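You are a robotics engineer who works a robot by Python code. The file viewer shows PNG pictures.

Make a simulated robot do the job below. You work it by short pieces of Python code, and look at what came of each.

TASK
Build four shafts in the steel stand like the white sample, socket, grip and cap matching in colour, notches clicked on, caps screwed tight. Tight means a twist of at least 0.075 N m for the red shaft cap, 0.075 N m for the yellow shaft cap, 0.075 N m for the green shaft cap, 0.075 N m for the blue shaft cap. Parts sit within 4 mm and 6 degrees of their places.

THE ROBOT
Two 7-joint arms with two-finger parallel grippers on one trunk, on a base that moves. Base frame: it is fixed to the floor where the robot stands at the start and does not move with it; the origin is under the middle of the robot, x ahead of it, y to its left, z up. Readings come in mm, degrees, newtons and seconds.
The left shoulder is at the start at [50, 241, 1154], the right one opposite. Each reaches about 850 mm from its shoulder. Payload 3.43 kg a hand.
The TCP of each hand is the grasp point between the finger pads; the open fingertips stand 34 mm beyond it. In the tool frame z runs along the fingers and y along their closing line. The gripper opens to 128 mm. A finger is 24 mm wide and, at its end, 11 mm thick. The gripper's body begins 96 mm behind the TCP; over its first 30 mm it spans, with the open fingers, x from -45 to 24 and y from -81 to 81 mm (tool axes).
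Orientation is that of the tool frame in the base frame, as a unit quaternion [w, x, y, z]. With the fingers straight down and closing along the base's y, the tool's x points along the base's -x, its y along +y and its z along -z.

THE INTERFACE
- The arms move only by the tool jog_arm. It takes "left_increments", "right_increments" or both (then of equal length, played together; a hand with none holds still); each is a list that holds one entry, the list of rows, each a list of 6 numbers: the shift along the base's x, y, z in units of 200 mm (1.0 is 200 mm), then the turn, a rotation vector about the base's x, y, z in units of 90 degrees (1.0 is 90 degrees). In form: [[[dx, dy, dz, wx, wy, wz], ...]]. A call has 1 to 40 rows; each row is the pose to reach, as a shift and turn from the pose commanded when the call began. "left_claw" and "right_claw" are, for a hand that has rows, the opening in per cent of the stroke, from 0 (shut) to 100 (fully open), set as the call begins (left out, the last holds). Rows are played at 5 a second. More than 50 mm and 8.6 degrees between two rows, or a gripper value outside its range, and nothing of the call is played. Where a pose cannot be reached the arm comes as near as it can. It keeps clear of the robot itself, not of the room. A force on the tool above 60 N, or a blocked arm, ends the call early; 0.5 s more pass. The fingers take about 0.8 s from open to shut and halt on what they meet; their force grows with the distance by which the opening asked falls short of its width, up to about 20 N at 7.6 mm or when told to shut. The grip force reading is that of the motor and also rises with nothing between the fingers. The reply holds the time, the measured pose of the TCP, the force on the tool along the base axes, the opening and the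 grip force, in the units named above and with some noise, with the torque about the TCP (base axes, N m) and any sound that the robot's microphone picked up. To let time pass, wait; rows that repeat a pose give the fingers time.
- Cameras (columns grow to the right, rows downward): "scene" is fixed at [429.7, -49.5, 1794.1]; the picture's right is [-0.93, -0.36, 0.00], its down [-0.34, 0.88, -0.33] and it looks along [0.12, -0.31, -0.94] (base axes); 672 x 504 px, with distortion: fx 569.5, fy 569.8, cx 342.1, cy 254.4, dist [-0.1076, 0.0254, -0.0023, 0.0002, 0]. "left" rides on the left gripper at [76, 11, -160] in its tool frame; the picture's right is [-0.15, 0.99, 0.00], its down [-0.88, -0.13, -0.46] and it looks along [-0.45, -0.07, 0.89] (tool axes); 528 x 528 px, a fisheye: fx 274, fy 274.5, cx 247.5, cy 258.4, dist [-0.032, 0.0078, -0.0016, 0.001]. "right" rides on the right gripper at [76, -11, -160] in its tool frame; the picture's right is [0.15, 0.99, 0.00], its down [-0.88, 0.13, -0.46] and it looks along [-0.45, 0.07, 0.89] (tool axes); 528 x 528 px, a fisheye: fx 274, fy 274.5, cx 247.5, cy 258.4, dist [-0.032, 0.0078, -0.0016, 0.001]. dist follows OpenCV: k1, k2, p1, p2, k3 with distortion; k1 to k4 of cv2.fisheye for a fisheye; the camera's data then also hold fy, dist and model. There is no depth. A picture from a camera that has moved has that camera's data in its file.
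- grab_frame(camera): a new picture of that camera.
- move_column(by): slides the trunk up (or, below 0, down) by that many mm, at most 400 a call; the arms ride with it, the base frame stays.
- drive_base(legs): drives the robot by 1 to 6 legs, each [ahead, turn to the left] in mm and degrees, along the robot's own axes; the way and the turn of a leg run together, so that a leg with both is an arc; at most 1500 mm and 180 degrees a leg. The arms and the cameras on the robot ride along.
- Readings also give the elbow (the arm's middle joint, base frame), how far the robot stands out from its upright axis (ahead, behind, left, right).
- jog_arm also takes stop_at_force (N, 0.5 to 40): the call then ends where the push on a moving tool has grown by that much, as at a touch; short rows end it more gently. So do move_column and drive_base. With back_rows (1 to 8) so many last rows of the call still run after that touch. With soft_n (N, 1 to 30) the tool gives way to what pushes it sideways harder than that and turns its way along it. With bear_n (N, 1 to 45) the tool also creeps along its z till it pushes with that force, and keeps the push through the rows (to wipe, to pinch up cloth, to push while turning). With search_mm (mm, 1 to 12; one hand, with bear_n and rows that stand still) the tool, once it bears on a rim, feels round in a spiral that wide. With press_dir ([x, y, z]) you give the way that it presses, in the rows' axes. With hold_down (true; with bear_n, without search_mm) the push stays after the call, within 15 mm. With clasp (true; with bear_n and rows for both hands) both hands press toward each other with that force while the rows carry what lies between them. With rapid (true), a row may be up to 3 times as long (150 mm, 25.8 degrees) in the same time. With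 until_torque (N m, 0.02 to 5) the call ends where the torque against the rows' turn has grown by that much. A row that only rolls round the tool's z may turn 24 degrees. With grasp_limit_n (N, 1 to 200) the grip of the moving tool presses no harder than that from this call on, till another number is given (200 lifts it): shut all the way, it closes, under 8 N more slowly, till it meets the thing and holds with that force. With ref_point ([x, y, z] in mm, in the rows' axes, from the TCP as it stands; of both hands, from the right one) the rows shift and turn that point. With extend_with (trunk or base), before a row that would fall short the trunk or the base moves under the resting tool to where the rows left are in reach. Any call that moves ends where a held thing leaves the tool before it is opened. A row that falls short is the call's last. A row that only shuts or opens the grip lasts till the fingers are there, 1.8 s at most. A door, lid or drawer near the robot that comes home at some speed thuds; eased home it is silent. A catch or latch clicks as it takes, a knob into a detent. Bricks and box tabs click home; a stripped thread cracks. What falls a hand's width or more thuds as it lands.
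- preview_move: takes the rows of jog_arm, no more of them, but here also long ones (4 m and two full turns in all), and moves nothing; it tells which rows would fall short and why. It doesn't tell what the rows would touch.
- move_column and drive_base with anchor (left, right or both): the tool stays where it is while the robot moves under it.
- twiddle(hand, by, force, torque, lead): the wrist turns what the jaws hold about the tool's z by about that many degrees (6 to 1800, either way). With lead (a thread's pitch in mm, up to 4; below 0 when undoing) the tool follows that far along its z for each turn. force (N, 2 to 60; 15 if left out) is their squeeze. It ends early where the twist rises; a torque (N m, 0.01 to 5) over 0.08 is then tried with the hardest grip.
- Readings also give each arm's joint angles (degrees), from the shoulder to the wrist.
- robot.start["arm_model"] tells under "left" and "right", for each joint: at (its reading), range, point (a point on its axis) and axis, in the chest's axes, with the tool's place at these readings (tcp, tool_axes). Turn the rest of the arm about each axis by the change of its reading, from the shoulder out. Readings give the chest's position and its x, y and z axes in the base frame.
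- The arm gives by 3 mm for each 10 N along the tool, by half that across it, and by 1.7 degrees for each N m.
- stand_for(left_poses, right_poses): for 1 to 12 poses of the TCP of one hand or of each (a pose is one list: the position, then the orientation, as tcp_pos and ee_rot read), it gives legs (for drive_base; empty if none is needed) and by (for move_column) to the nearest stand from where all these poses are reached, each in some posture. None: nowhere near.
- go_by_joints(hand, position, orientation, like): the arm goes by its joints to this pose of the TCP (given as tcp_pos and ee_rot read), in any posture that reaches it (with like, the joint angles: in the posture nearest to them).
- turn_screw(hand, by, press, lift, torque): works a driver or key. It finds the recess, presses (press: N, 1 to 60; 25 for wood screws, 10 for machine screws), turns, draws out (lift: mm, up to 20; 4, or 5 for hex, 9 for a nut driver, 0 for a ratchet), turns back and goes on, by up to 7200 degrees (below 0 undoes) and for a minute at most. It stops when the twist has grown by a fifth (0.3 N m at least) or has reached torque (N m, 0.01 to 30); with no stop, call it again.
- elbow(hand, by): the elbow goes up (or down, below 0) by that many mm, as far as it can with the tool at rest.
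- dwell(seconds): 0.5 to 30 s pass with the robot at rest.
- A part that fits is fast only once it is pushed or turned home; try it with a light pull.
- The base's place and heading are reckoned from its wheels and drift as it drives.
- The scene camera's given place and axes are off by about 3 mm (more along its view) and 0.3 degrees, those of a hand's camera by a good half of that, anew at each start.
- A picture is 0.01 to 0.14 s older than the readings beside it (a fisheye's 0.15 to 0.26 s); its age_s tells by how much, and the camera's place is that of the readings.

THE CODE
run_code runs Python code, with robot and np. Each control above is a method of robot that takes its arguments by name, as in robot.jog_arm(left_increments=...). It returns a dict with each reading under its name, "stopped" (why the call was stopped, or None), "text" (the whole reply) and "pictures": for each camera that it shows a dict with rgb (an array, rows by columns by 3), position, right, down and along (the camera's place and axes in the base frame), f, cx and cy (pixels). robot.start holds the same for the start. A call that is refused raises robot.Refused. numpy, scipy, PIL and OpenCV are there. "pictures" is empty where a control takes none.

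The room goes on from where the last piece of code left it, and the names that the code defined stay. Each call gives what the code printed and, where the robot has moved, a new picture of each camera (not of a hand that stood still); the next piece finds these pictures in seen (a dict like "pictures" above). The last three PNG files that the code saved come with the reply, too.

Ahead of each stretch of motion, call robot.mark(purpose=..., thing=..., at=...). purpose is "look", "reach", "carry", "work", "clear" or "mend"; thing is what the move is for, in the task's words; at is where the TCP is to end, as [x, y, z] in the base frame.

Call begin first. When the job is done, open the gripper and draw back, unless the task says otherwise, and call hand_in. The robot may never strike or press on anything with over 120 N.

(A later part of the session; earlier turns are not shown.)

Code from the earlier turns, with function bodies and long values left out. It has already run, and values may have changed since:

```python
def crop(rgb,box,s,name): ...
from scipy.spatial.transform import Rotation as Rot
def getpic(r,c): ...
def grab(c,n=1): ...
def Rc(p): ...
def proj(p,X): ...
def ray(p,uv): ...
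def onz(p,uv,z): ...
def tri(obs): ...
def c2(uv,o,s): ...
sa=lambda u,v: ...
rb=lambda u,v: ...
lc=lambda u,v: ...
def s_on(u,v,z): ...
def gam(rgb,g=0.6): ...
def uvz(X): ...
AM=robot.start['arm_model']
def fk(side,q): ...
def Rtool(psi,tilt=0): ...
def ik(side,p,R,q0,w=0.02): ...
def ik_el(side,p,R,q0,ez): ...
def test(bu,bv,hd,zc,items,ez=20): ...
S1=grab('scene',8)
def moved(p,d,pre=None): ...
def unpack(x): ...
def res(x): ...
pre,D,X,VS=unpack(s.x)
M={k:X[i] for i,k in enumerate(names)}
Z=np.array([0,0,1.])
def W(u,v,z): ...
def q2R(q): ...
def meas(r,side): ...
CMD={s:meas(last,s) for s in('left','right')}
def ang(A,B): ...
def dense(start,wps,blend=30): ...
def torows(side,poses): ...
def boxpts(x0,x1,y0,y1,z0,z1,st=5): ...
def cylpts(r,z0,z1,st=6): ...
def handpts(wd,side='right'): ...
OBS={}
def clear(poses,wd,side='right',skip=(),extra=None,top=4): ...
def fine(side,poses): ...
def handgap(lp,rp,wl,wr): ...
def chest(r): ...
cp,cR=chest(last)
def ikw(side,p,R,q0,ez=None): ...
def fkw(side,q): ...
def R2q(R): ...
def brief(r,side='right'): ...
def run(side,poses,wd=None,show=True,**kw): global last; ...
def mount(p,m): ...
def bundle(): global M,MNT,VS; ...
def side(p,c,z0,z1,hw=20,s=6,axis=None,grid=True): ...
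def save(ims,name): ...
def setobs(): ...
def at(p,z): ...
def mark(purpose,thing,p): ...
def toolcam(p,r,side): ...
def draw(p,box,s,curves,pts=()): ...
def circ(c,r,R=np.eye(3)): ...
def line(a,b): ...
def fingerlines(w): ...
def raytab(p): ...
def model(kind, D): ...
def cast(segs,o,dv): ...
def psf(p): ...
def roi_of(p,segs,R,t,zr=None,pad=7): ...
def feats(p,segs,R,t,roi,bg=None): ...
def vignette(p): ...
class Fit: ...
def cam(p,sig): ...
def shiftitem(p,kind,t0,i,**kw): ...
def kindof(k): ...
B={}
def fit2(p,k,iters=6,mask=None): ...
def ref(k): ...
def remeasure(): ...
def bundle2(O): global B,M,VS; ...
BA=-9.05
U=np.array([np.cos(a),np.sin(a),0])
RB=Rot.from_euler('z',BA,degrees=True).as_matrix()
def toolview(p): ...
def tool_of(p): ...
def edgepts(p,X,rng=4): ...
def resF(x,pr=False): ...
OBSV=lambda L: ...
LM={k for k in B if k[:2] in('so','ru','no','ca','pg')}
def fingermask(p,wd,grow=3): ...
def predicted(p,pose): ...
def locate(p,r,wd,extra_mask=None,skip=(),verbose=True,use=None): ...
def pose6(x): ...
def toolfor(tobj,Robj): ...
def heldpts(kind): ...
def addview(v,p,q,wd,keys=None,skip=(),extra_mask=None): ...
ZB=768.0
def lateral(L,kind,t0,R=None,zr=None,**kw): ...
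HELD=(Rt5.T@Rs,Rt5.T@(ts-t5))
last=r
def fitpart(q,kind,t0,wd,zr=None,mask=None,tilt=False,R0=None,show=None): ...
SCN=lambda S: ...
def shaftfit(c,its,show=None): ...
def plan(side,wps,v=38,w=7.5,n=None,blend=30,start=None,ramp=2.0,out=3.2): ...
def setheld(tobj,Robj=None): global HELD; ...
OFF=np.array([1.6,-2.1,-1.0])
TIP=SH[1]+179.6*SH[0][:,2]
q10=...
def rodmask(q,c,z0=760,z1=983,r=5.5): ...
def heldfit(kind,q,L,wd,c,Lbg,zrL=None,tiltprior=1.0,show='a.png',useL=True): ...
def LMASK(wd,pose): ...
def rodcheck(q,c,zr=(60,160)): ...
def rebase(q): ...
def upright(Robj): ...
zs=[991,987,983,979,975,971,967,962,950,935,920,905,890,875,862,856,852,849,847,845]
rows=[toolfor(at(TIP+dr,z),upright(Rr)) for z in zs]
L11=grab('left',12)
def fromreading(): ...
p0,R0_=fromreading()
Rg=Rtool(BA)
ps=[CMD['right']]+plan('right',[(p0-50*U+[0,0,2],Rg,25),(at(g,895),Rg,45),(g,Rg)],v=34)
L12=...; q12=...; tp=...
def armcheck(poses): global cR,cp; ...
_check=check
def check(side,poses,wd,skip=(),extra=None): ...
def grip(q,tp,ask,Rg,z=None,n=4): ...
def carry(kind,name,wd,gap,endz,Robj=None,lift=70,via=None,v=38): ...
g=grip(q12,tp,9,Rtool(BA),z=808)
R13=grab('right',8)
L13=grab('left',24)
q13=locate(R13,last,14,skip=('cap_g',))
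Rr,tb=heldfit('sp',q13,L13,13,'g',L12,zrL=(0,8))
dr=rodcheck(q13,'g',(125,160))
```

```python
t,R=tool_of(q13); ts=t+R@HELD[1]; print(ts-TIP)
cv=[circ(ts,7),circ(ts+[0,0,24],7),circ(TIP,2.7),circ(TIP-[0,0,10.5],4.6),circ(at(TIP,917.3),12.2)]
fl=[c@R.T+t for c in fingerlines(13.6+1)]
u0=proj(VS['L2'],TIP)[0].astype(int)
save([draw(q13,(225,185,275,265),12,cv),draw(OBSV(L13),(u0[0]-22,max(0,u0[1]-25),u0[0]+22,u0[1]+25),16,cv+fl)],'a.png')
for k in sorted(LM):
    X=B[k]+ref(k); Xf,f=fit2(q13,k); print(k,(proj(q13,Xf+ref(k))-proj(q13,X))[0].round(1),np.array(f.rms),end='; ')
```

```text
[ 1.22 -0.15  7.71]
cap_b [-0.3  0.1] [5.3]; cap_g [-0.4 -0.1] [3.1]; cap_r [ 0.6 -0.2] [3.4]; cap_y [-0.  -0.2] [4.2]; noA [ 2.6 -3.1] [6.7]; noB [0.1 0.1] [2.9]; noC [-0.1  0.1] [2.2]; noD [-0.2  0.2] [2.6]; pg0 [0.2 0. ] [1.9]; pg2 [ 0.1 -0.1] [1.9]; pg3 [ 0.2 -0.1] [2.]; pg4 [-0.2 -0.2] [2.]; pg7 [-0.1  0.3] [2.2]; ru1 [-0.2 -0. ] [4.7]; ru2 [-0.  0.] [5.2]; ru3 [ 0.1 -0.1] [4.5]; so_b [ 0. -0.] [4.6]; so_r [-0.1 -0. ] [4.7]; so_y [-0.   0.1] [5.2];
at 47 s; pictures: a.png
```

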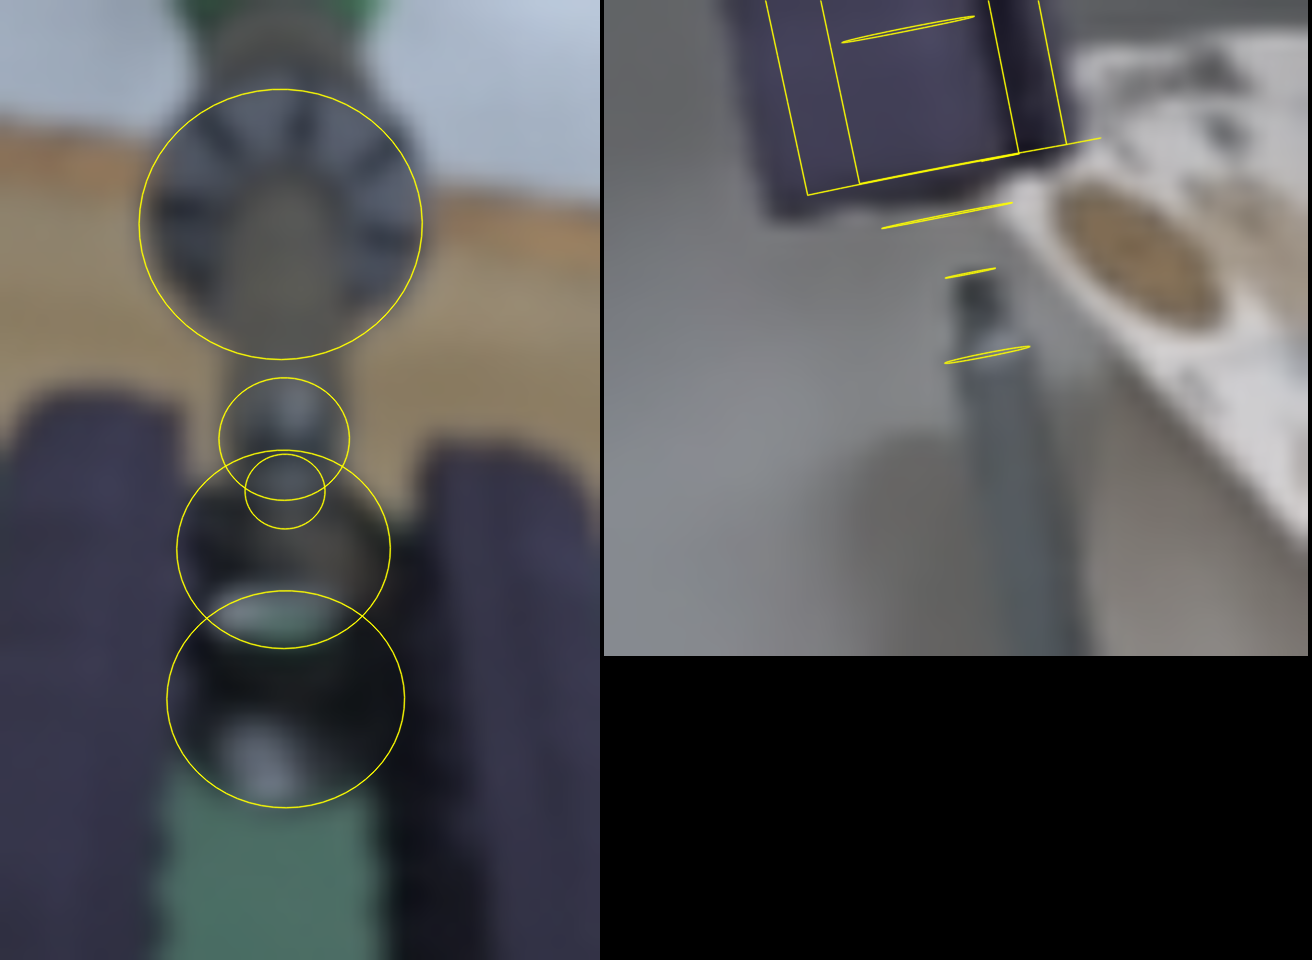

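```python
LM.discard('noA'); LM.discard('cap_g')
t,R=rebase(q13); setheld(ts+[.25,-.1,.5],R@HELD[0])
zs=[988,985,981,977,973,969,964,950,936,926,922,919,917,915,913]
rows=[toolfor(at(TIP+dr,z),RB) for z in zs]
r=run('right',rows,stop_at_force=3)
L14=grab('left',12); R14=grab('right',8); save([side(OBSV(L14),B['so_g'],880,1000,22,7),side(OBSV(L14),M['sample'],880,1000,22,7)],'a.png'); crop(R14['rgb'],(210,170,290,300),8,'c.png')
print('bottom z about',last['right_tcp_pos'][2]+OFF[2]-HELD[1][2])
```

```text
t 51.3 stopped stopped in row 15 (right hand): the force on the tool changed by as much as was asked; the commanded pose now lies on the row's line, as far along as the tool got | pos [ 605.2 -512.1  958.5] -cmd [-2.67  1.5   6.  ] rot err [-0.01 -0.11 -0.13] | F [0.1, -1.4, 0.6] T [0.03, -0.01, 0.0] w 13.5 g 12.0
   q [84.5, 51.7, -86.2, 86.0, -93.4, 89.2, -137.3] elbow [346.9, -658.1, 1199.5] chest [93.6, -185.3, 1216.7]
   > right joints allow a turn about the tool's z of: [310.0, -30.0]
   > stopped in row 15 (right hand): the force on the tool changed by as much as was asked; the commanded pose now lies on the row's line, as far along as the tool got
bottom z about 917.9990850701148
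at 51 s; pictures: scene, right, a.png, c.png
```

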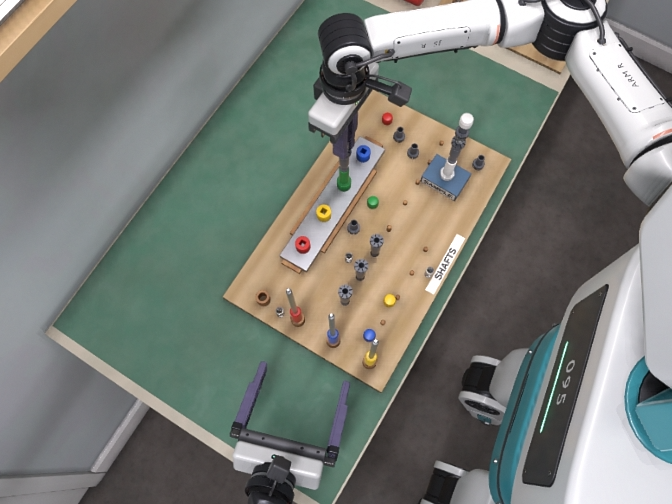

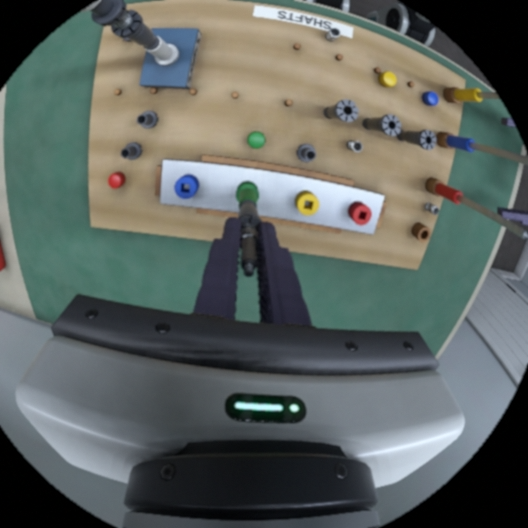

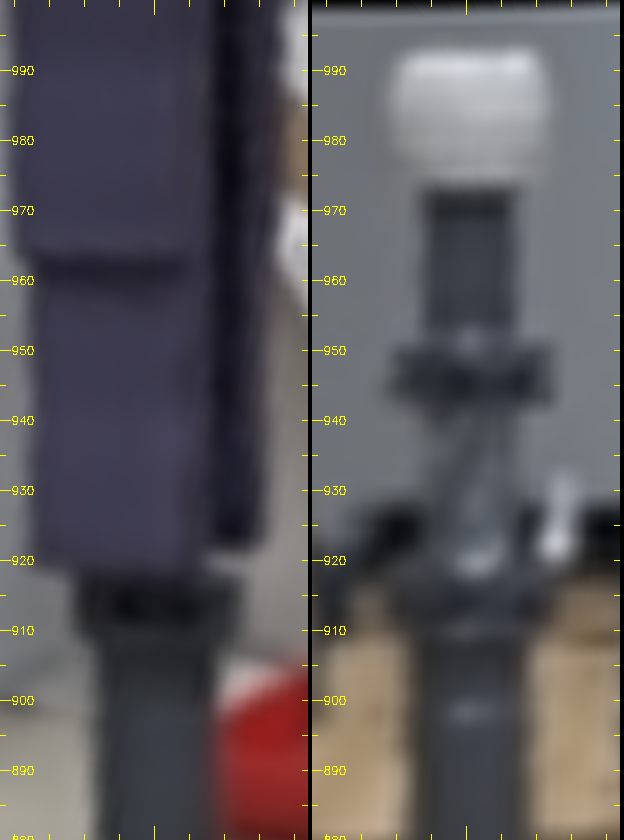

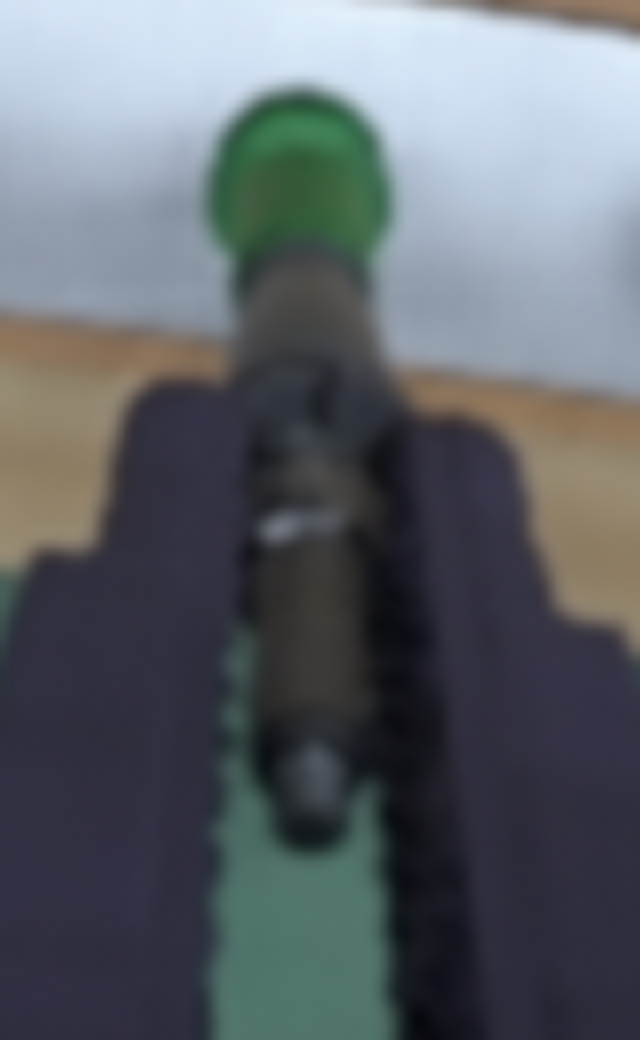

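```python
def reach(name,g,Rg,wd,via,v=34,skip=()):
    fromreading()
    ps=[CMD['right']]+plan('right',via+[(g,Rg)],v=v)
    if check('right',ps,wd,skip):
        mark('reach',name,g); return run('right',ps,wd=wd)
    raise SystemExit('not moved')
def look(wd,skip=()):
    global Rn_,Ln_,qn_
    Rn_=grab('right',8); Ln_=grab('left',20); qn_=locate(Rn_,last,wd,skip=skip); return qn_,Ln_
p0,R0_=fromreading()
OBS['sh_g']=[(B['so_g'][:2],4.6,983.5),(B['so_g'][:2],7,942),(B['so_g'][:2],12.3,918)]
g=at(B['noB'],813.5); Rg=Rtool(BA)
r=reach('notch for the green shaft',g,Rg,30,[(p0-48*U+[0,0,2],Rg,25),(at(g,900),Rg,45)],v=32)
q,L15=look(30,skip=('noB',)); LM.discard('noB')
(Rp,tp),f=fitpart(q,'no',at(B['noB'],ZB),30,show='a.png'); print(f.x,f.sd,f.rms)
t,R=tool_of(q); print('in tool',R.T@(tp-t))
save([side(OBSV(L15),B['so_g'],880,1000,22,7),side(OBSV(L15),M['sample'],880,1000,22,7)],'b.png')
```

```text
11 rows [(('noB', 'finger'), (4.3, 32)), (('sh_g', 'finger'), (6.0, 2)), (('sh_g', 'body'), (23.5, 32)), (('spB', 'finger'), (25.8, 32))]
every row is in reach
arm (52, 'sh_g', 10) joint margin 26 end q [  70.   46.  -93.   93. -105.   74. -122.] elbow [ 353. -640. 1139.]
t 54.1 stopped None | pos [ 558.2 -438.1  813.5] -cmd [-0.32  1.59  0.  ] rot err [ 0.27  0.55 -0.24] | F [0.7, 0.0, -0.4] T [0.03, 0.01, 0.0] w 29.5 g 0.1
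   q [69.5, 45.8, -91.8, 92.1, -104.7, 74.4, -123.2] elbow [354.4, -640.8, 1135.3] chest [93.6, -185.4, 1216.8]
   > right joints allow a turn about the tool's z of: [300.0, -50.0]
located 11 rms 0.18 true [ 560.07 -439.27  812.73] true-read [ 1.87 -1.17 -0.77] true-cmd [ 1.55  0.42 -0.77] rot-cmd [ 0.11  0.64 -0.23]
[ 0.31 -0.58] [0.15 0.13] [np.float64(4.2)]
in tool [ 0.56 -1.19 44.74]
at 54 s; pictures: scene, right, a.png, b.png
```

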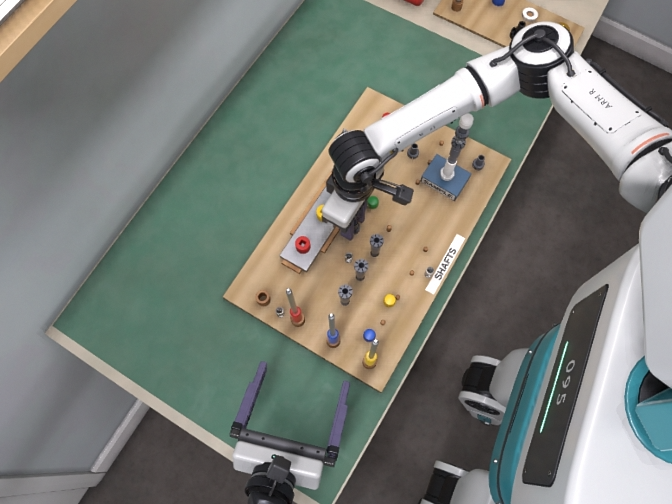

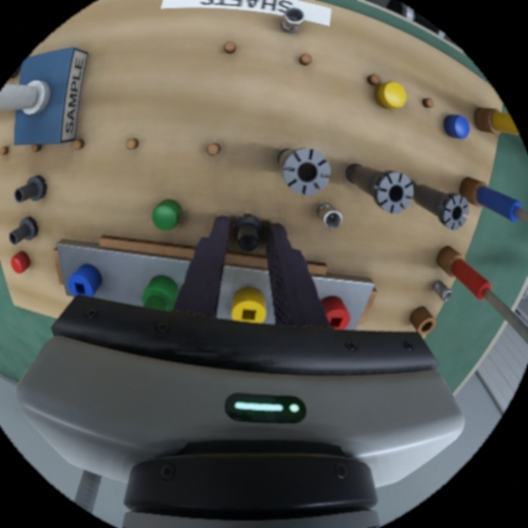

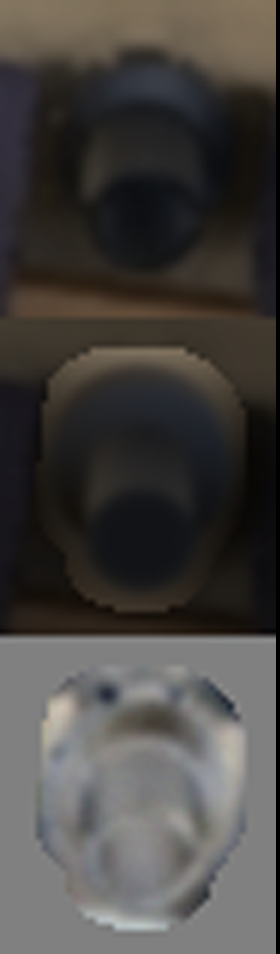

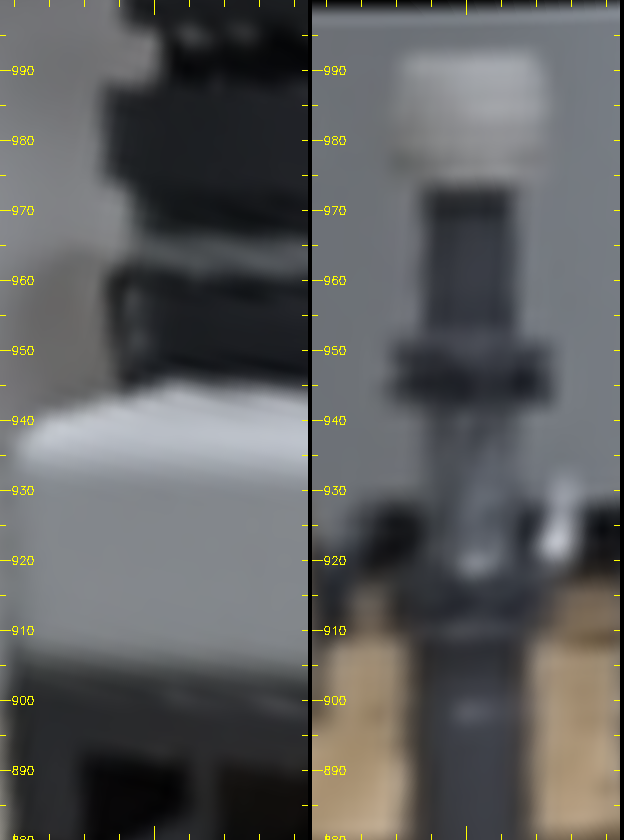

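```python
tp=(tp+at(B['noB'],ZB))/2
g=grip(q,tp,0,Rtool(BA),z=813)
setheld(at(tp,ZB)); OBS.pop('noB')
r=carry('no','notch for the green shaft',13,10,987,lift=130)
q,L16=look(13)
save([side(OBSV(L16),B['so_g'],900,1030,22,8),side(OBSV(L16),M['sample'],900,1030,22,8)],'b.png'); crop(Rn_['rgb'],(210,150,290,280),8,'c.png')
Rr,tb=heldfit('no',q,L16,12.5,'g',L12,zrL=(0,8),tiltprior=.6); dr=rodcheck(q,'g',(140,160))
```

```text
t 55.0 stopped None | pos [ 557.1 -437.7  815.7] -cmd [-1.57  2.28  2.7 ] rot err [ 0.1  -0.24  0.45] | F [0.3, 0.4, 3.4] T [0.03, 0.01, 0.02] w 12.5 g 20.1
   q [69.6, 46.5, -91.9, 93.6, -105.6, 74.3, -122.6] elbow [351.2, -640.9, 1137.4] chest [93.5, -185.2, 1216.8]
   > right joints allow a turn about the tool's z of: [300.0, -50.0]
12 rows [(('sh_g', 'held'), (11.6, 35)), (('sh_g', 'finger'), (20.3, 35)), (('sh_g', 'body'), (23.3, 2)), (('ru1', 'finger'), (33.5, 0))]
every row is in reach
arm (57, 'sh_g', 0) joint margin 13 end q [  91.   51.  -82.   85.  -90.  100. -138.] elbow [ 348. -658. 1225.]
t 57.7 stopped None | pos [ 605.  -511.5 1039.8] -cmd [-3.12  2.48  2.1 ] rot err [-0.01 -0.11  0.45] | F [0.1, -0.6, -0.3] T [0.02, 0.03, 0.01] w 12.5 g 20.4
   q [90.7, 51.1, -80.8, 85.5, -90.4, 99.7, -137.7] elbow [346.1, -660.3, 1224.4] chest [94.4, -184.3, 1220.1]
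   > right joints allow a turn about the tool's z of: [310.0, -30.0]
located 16 rms 0.15 true [ 606.41 -512.44 1040.59] true-read [ 1.41 -0.94  0.79] true-cmd [-1.71  1.54  2.89] rot-cmd [-0.06 -0.17  0.31]
no [-0.54 -0.06 -0.08  0.3  -0.23] [0.15 0.16 0.27 0.5  0.42] [ 2.6 10.7] 
 bottom-tip [-1.99  1.59 12.81] tilt [-0.4  -0.24]
rod seen off by [-0.01 -1.2   0.  ] [11.3]
at 58 s; pictures: scene, right, b.png, c.png, a.png
```

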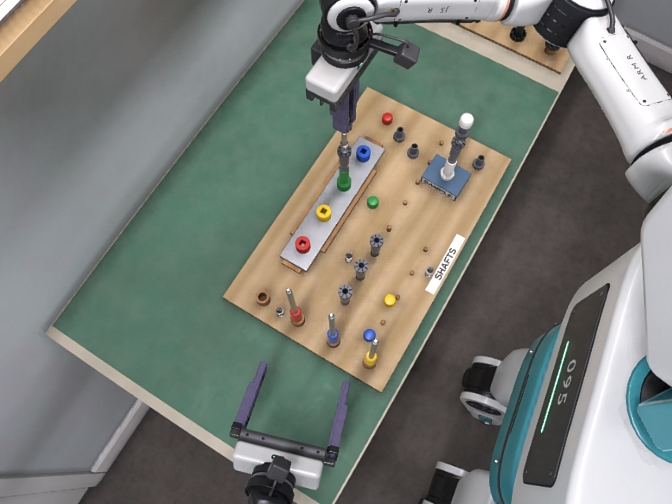

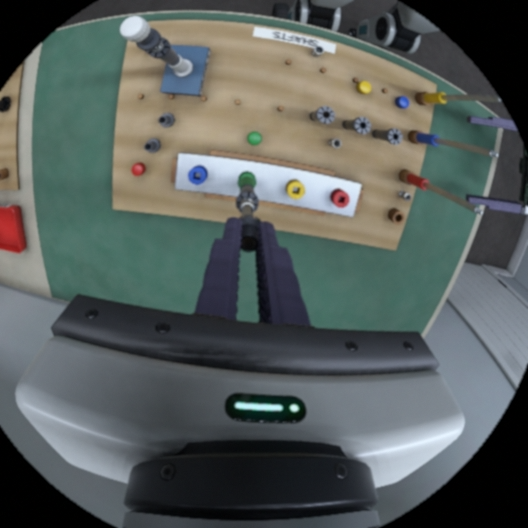

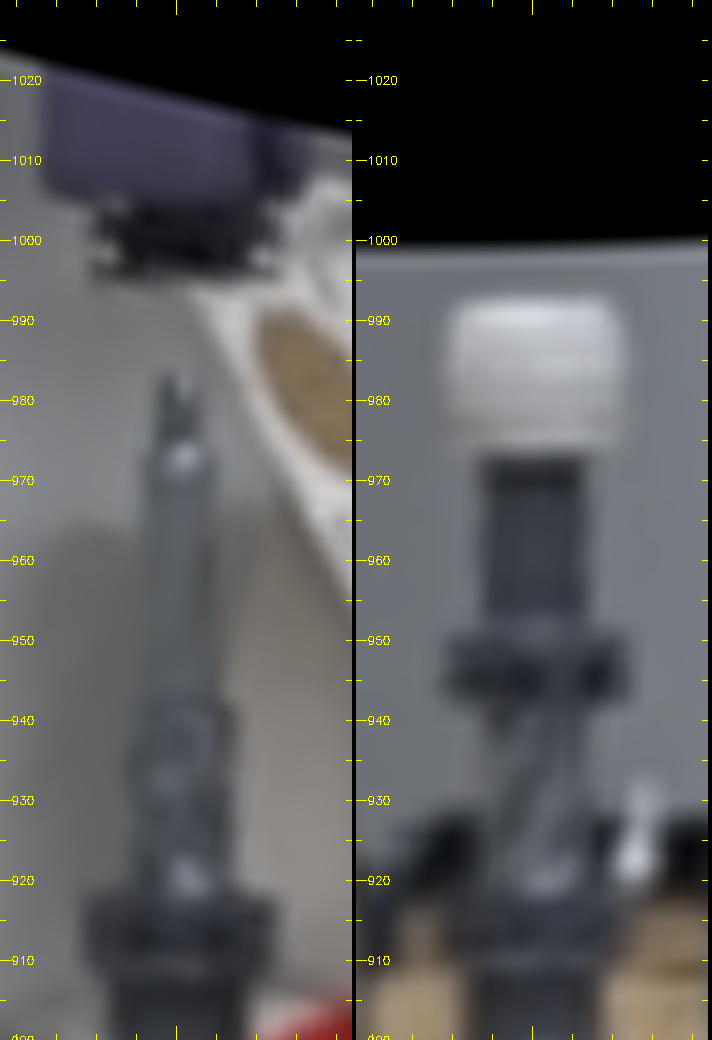

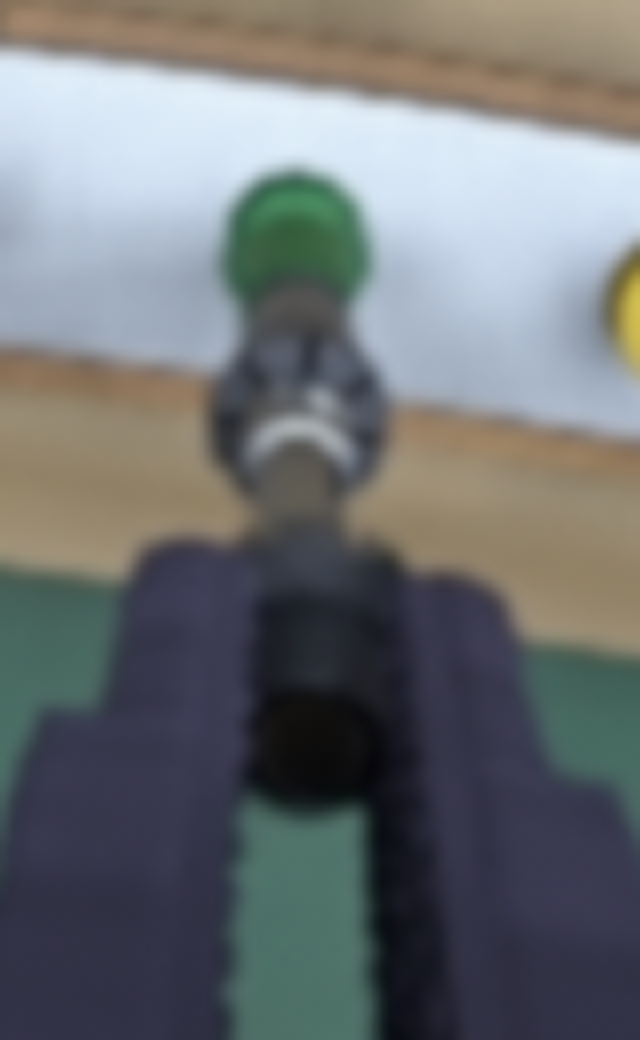

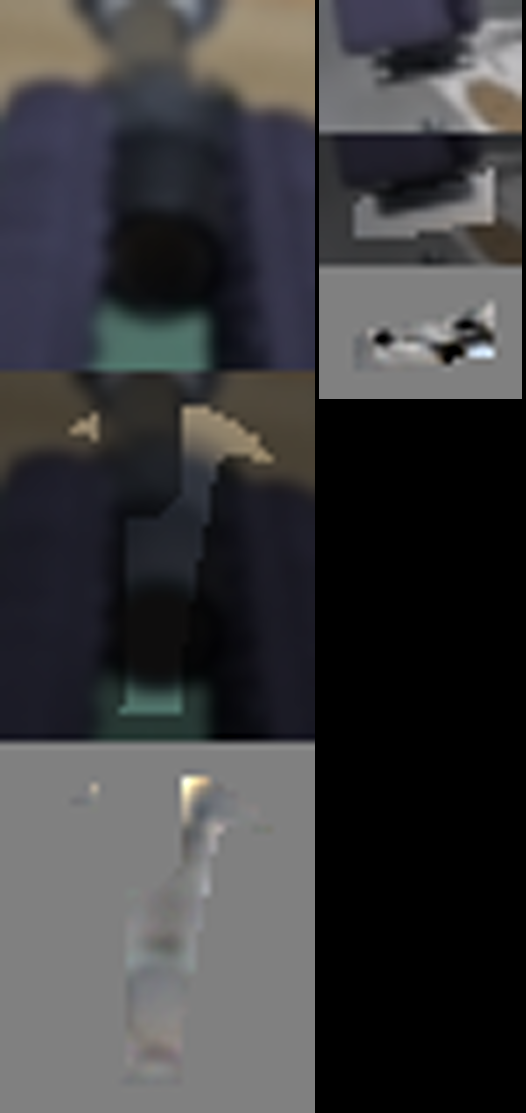

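```python
t,R=rebase(q); setheld(tb+[.45,-.1,0],RB)
zs=[991,987,983,979,975,971,967,960,953,949,946,944,942,940,938]
rows=[toolfor(at(TIP+[0,.2,0],z),RB) for z in zs]
r=run('right',rows,stop_at_force=4)
L17=grab('left',16); save([side(OBSV(L17),B['so_g'],900,1000,22,8),side(OBSV(L17),M['sample'],900,1000,22,8)],'a.png')
print('bottom z about',last['right_tcp_pos'][2]+0.8-HELD[1][2])
```

```text
t 61.1 stopped stopped in row 14 (right hand): the force on the tool changed by as much as was asked; the commanded pose now lies on the row's line, as far along as the tool got | pos [ 606.7 -513.4  990.9] -cmd [-1.26  0.33  7.82] rot err [0.05 0.05 0.13] | F [0.3, -0.6, -0.1] T [-0.03, 0.0, 0.0] w 12.5 g 20.5
   q [85.4, 51.6, -82.3, 86.0, -93.2, 93.9, -138.0] elbow [347.9, -663.7, 1205.2] chest [94.2, -184.3, 1220.0]
   > right joints allow a turn about the tool's z of: [310.0, -30.0]
   > heard: snap
   > stopped in row 14 (right hand): the force on the tool changed by as much as was asked; the commanded pose now lies on the row's line, as far along as the tool got
bottom z about 946.620854434389
at 61 s; pictures: scene, right, a.png
```

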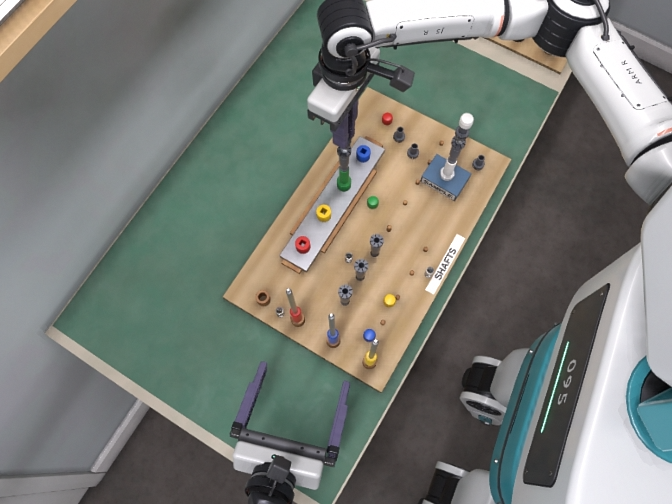

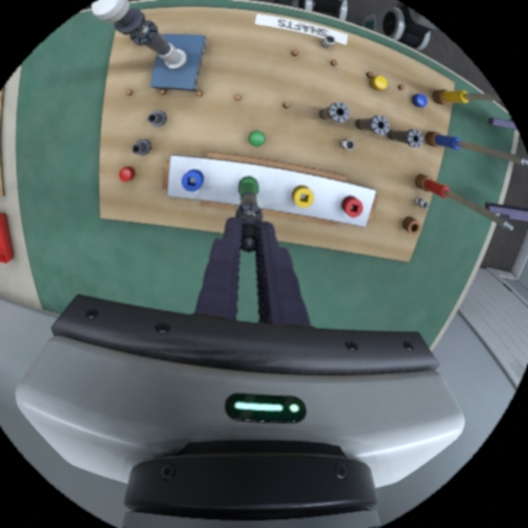

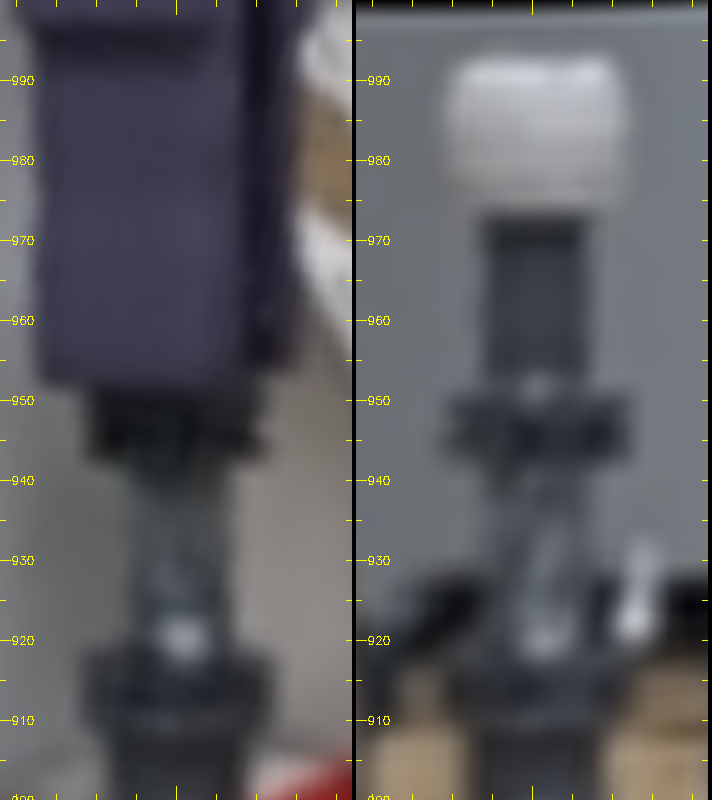

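```python
r=robot.dwell(seconds=0.5); last=r; brief(r)
q,L18=look(13)
save([side(OBSV(L17),B['so_g'],790,1000,22,5),side(OBSV(L18),B['so_g'],790,1000,22,5),side(OBSV(L18),M['sample'],790,1000,22,5)],'a.png')
for L in(L16,L17,L18):
    fa,e=lateral(L,'sh',at(B['so_g'],803.1),zr=(30,50)); print(fa.x)
```

```text
t 61.7 stopped None | pos [ 606.8 -513.3  990.9] -cmd [0.1 0.1 0. ] rot err [0. 0. 0.] | F [0.0, 0.4, -0.1] T [0.02, -0.01, 0.01] w 12.5 g 19.8
   q [85.4, 51.6, -82.3, 86.0, -93.2, 93.9, -138.0] elbow [347.9, -663.7, 1205.2] chest [94.3, -184.3, 1220.1]
located 16 rms 0.17 true [ 608.18 -514.24  988.9 ] true-read [ 1.38 -0.94 -2.  ] true-cmd [ 1.48 -0.84 -2.  ] rot-cmd [-0.1  -0.05 -0.18]
[0.07 0.1 ]
[ 0.22 -0.13]
[0.07 2.03]
at 62 s; pictures: scene, a.png
```

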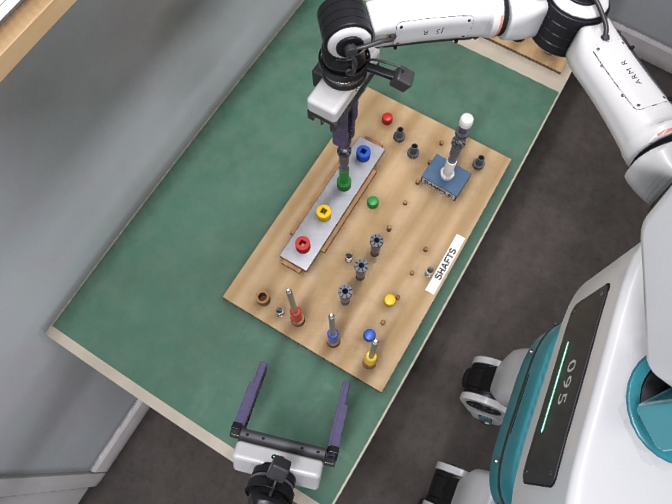

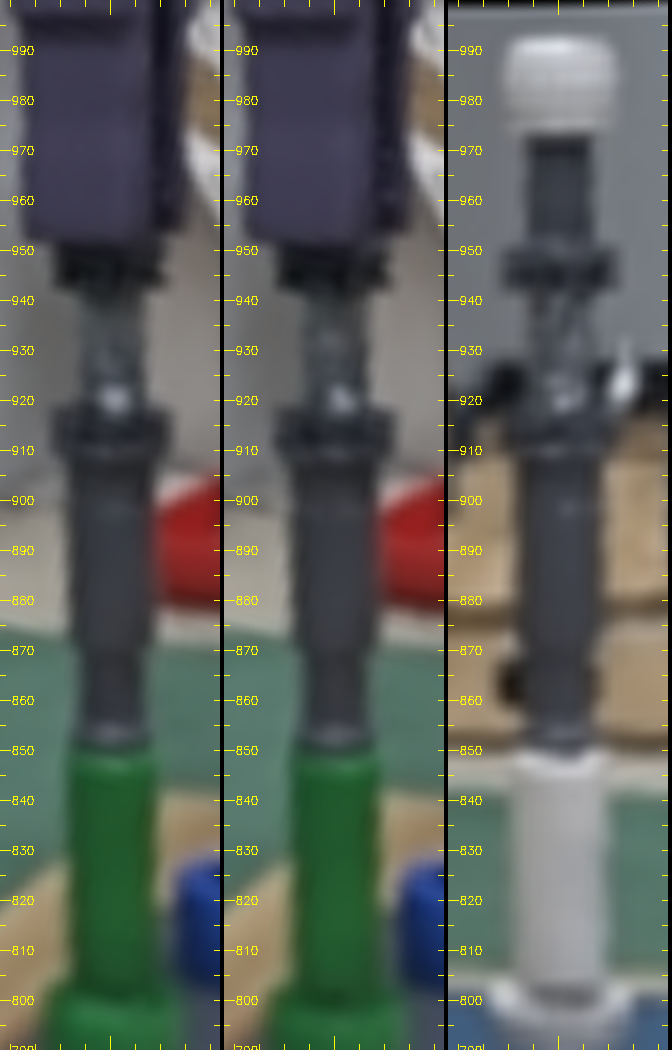

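```python
OFF=np.array([1.4,-1.2,-1.5])
p0,R0_=fromreading()
mark('work','notch on the green shaft',p0)
r=run('right',[(p0+[0,0,z],R0_) for z in(-2,-4,-4)])
r=run('right',[(p0+[0,0,z],R0_) for z in(0,3,4,4)])
L19=grab('left',16)
save([side(OBSV(L18),B['so_g'],790,1000,22,5),side(OBSV(L19),B['so_g'],790,1000,22,5)],'a.png')
```

```text
t 62.3 stopped None | pos [ 607.1 -513.2  990.8] -cmd [-1.1  1.3  5.4] rot err [-0.01 -0.11  0.  ] | F [0.7, 0.3, 5.2] T [-0.01, 0.06, 0.02] w 12.5 g 20.2
   q [85.4, 51.5, -82.2, 85.8, -93.3, 93.8, -138.1] elbow [347.9, -663.7, 1205.2] chest [93.8, -185.0, 1220.7]
   > right joints allow a turn about the tool's z of: [310.0, -30.0]
t 63.2 stopped None | pos [ 606.9 -513.1  993.8] -cmd [-1.3  1.4  0.4] rot err [0. 0. 0.] | F [0.4, 0.7, -0.4] T [-0.02, -0.01, 0.0] w 12.5 g 20.0
   q [85.7, 51.5, -82.1, 86.0, -93.1, 94.3, -138.0] elbow [344.0, -660.7, 1209.0] chest [94.7, -185.3, 1219.3]
   > right joints allow a turn about the tool's z of: [310.0, -30.0]
at 63 s; pictures: scene, right, a.png
```

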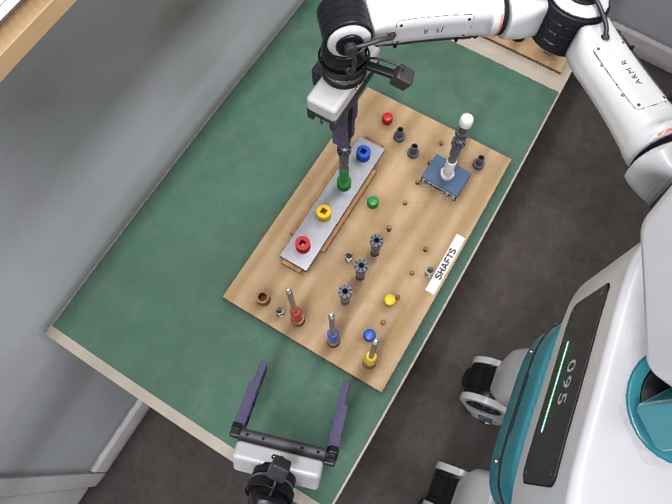

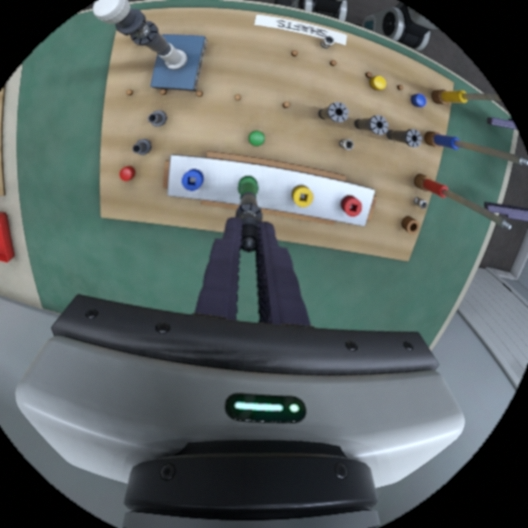

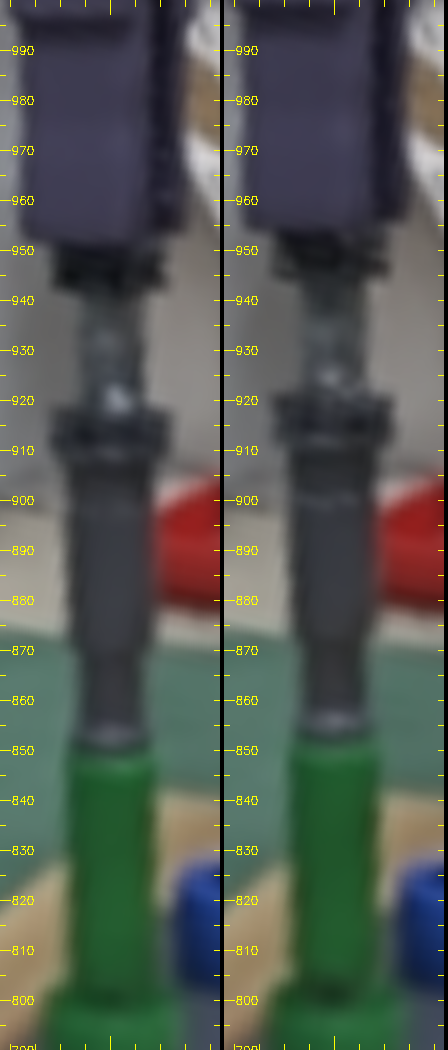

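```python
t=np.array([560.07,-439.27,812.73]); R=Rtool(BA)
def boxl(x0,x1,y0,y1,z0,z1):
    o=[]
    for z in(z0,z1): o.append(np.array([[x0,y0,z],[x1,y0,z],[x1,y1,z],[x0,y1,z],[x0,y0,z]],float))
    for x in(x0,x1):
        for y in(y0,y1): o.append(line([x,y,z0],[x,y,z1]))
    return o
cv=boxl(-25,25,-75,75,-160,-96)+boxl(-45,-24,-28,28,-170,-105)+[circ([0,0,z],44) for z in(-158,-200)]
cv=[c@R.T+t for c in cv]
save([draw(OBSV(L15),(160,0,300,140),6,[]),draw(OBSV(L15),(160,0,300,140),6,cv)],'a.png')
t,R=tool_of(VS['R1']); cv=boxl(-25,25,-75,75,-160,-96)+boxl(-45,-24,-28,28,-170,-105)+[circ([0,0,z],44) for z in(-158,-200)]+boxl(64,102,-28,6,-192,-152)
save([draw(SCN(S1),(480,0,672,170),6,[c@R.T+t for c in cv])],'b.png')
```

```text
at 63 s; pictures: a.png, b.png
```

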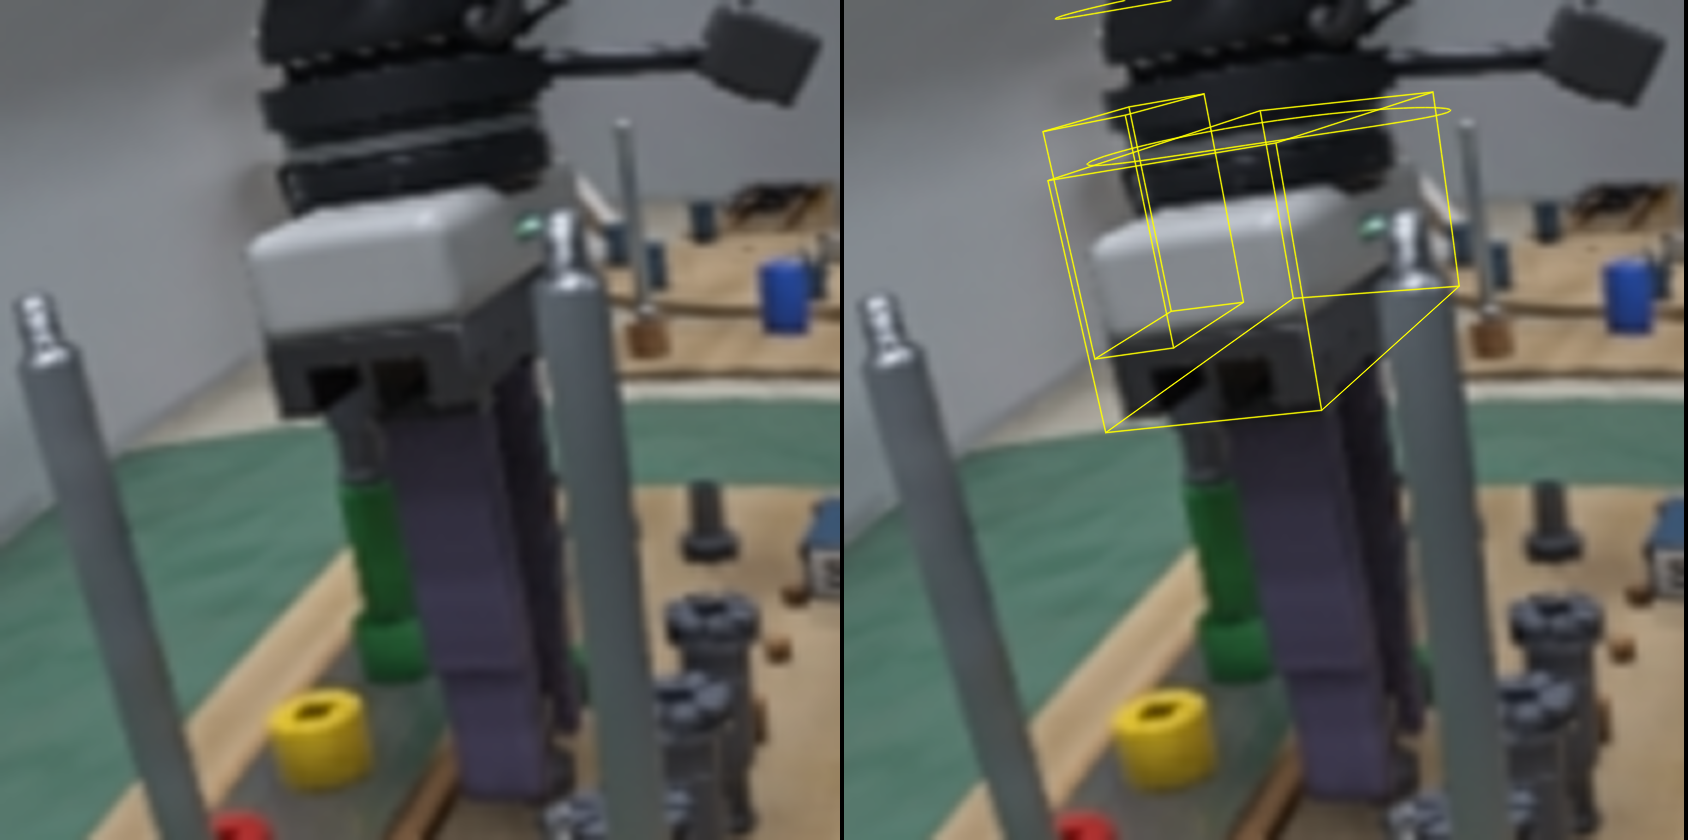

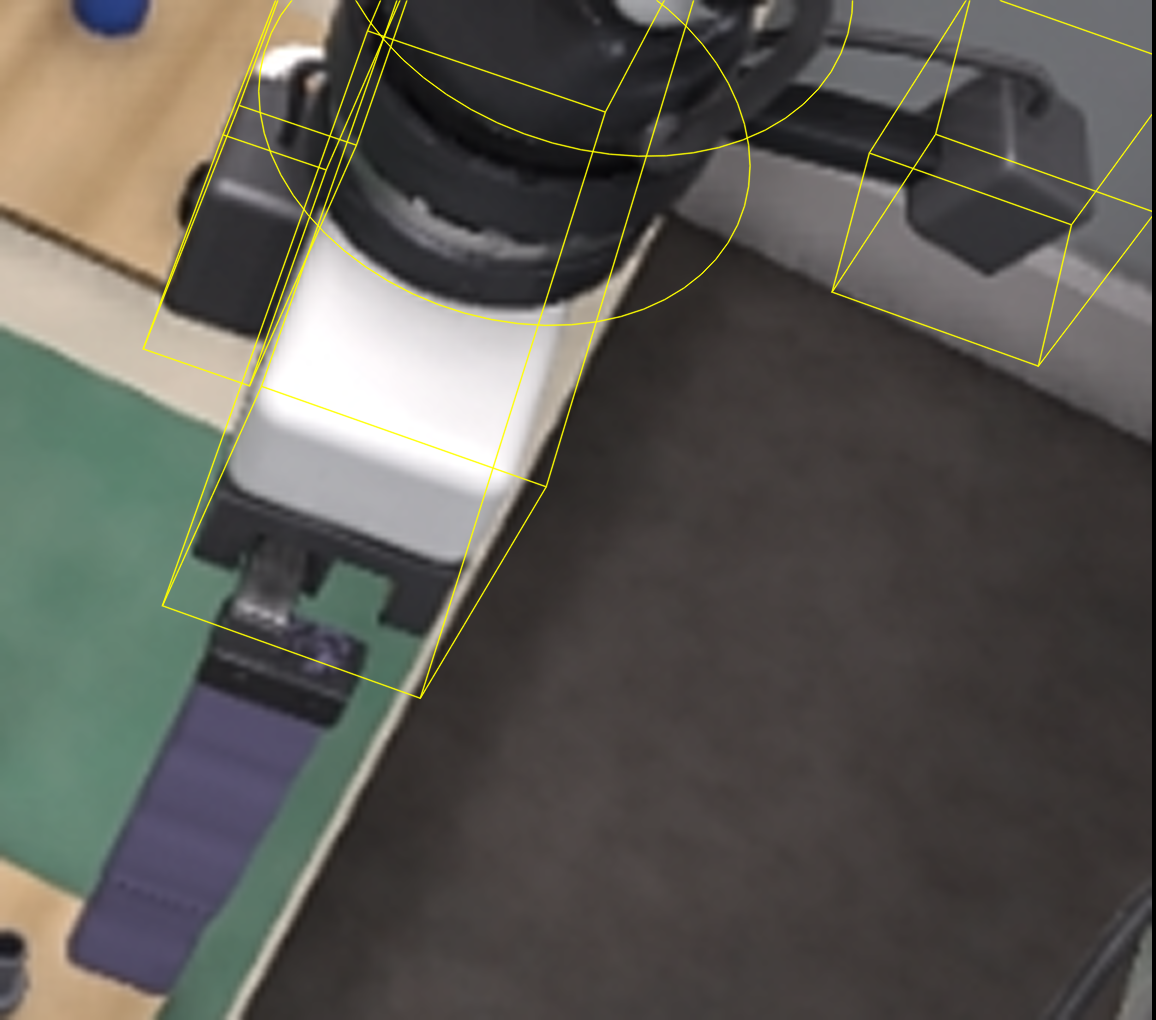

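```python
mark('work','notch on the green shaft',p0)
r=run('right',[(p0+[0,0,z],R0_) for z in(1,-1)])
p0,R0_=fromreading()
OBS['sh_g']=[(B['so_g'][:2],3,983.5),(B['so_g'][:2],6.6,973.5),(B['so_g'][:2],12.3,951)]
g=at(B['cap_g'],807.5); Rg=Rtool(BA)
r=reach('green cap',g,Rg,36,[(p0-72*U+[0,0,2],Rg,40),(at(g-3*U,850),Rg,20)],v=32)
q,L20=look(36)
(Rp,tp),f=fitpart(q,'cap',at(B['cap_g'],ZB),36,show='a.png'); print(f.x,f.sd,f.rms)
t,R=tool_of(q); print('in tool',R.T@(tp-t)); crop(Rn_['rgb'],(200,180,300,280),8,'c.png')
```

```text
t 63.8 stopped None | pos [ 608.  -511.2  990. ] -cmd [-0.2  3.3  1.6] rot err [-0.11  0.01 -0.11] | F [-0.9, 0.2, 2.1] T [-0.04, 0.09, 0.03] w 12.4 g 20.3
   q [85.4, 51.1, -82.2, 85.3, -93.3, 94.0, -138.2] elbow [345.6, -659.6, 1207.1] chest [94.4, -185.2, 1219.4]
   > right joints allow a turn about the tool's z of: [310.0, -30.0]
12 rows [(('sh_g', 'finger'), (5.3, 0)), (('cap_g', 'finger'), (6.7, 29)), (('sh_g', 'body'), (9.1, 35)), (('pg4', 'finger'), (37.8, 31))]
every row is in reach
arm (31, 'sh_g', 11) joint margin 21 end q [  67.   55.  -91.   95. -105.   72. -130.] elbow [ 315. -673. 1143.]
t 67.1 stopped None | pos [ 541.3 -502.2  807.3] -cmd [-1.65 -0.39 -0.2 ] rot err [ 0.21 -0.25 -0.13] | F [-0.1, -0.4, -1.0] T [0.03, -0.01, 0.03] w 36.4 g 0.0
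   q [67.2, 55.5, -91.1, 94.7, -105.1, 71.2, -129.8] elbow [314.2, -671.5, 1143.7] chest [93.9, -185.3, 1218.2]
   > right joints allow a turn about the tool's z of: [310.0, -40.0]
located 10 rms 0.27 true [ 543.09 -502.9   805.76] true-read [ 1.79 -0.7  -1.54] true-cmd [ 0.14 -1.09 -1.74] rot-cmd [ 0.21 -0.14 -0.14]
[ 0.26 -0.72] [0.07 0.1 ] [np.float64(2.8)]
in tool [ 0.01  0.23 37.76]
at 67 s; pictures: scene, right, a.png, c.png
```

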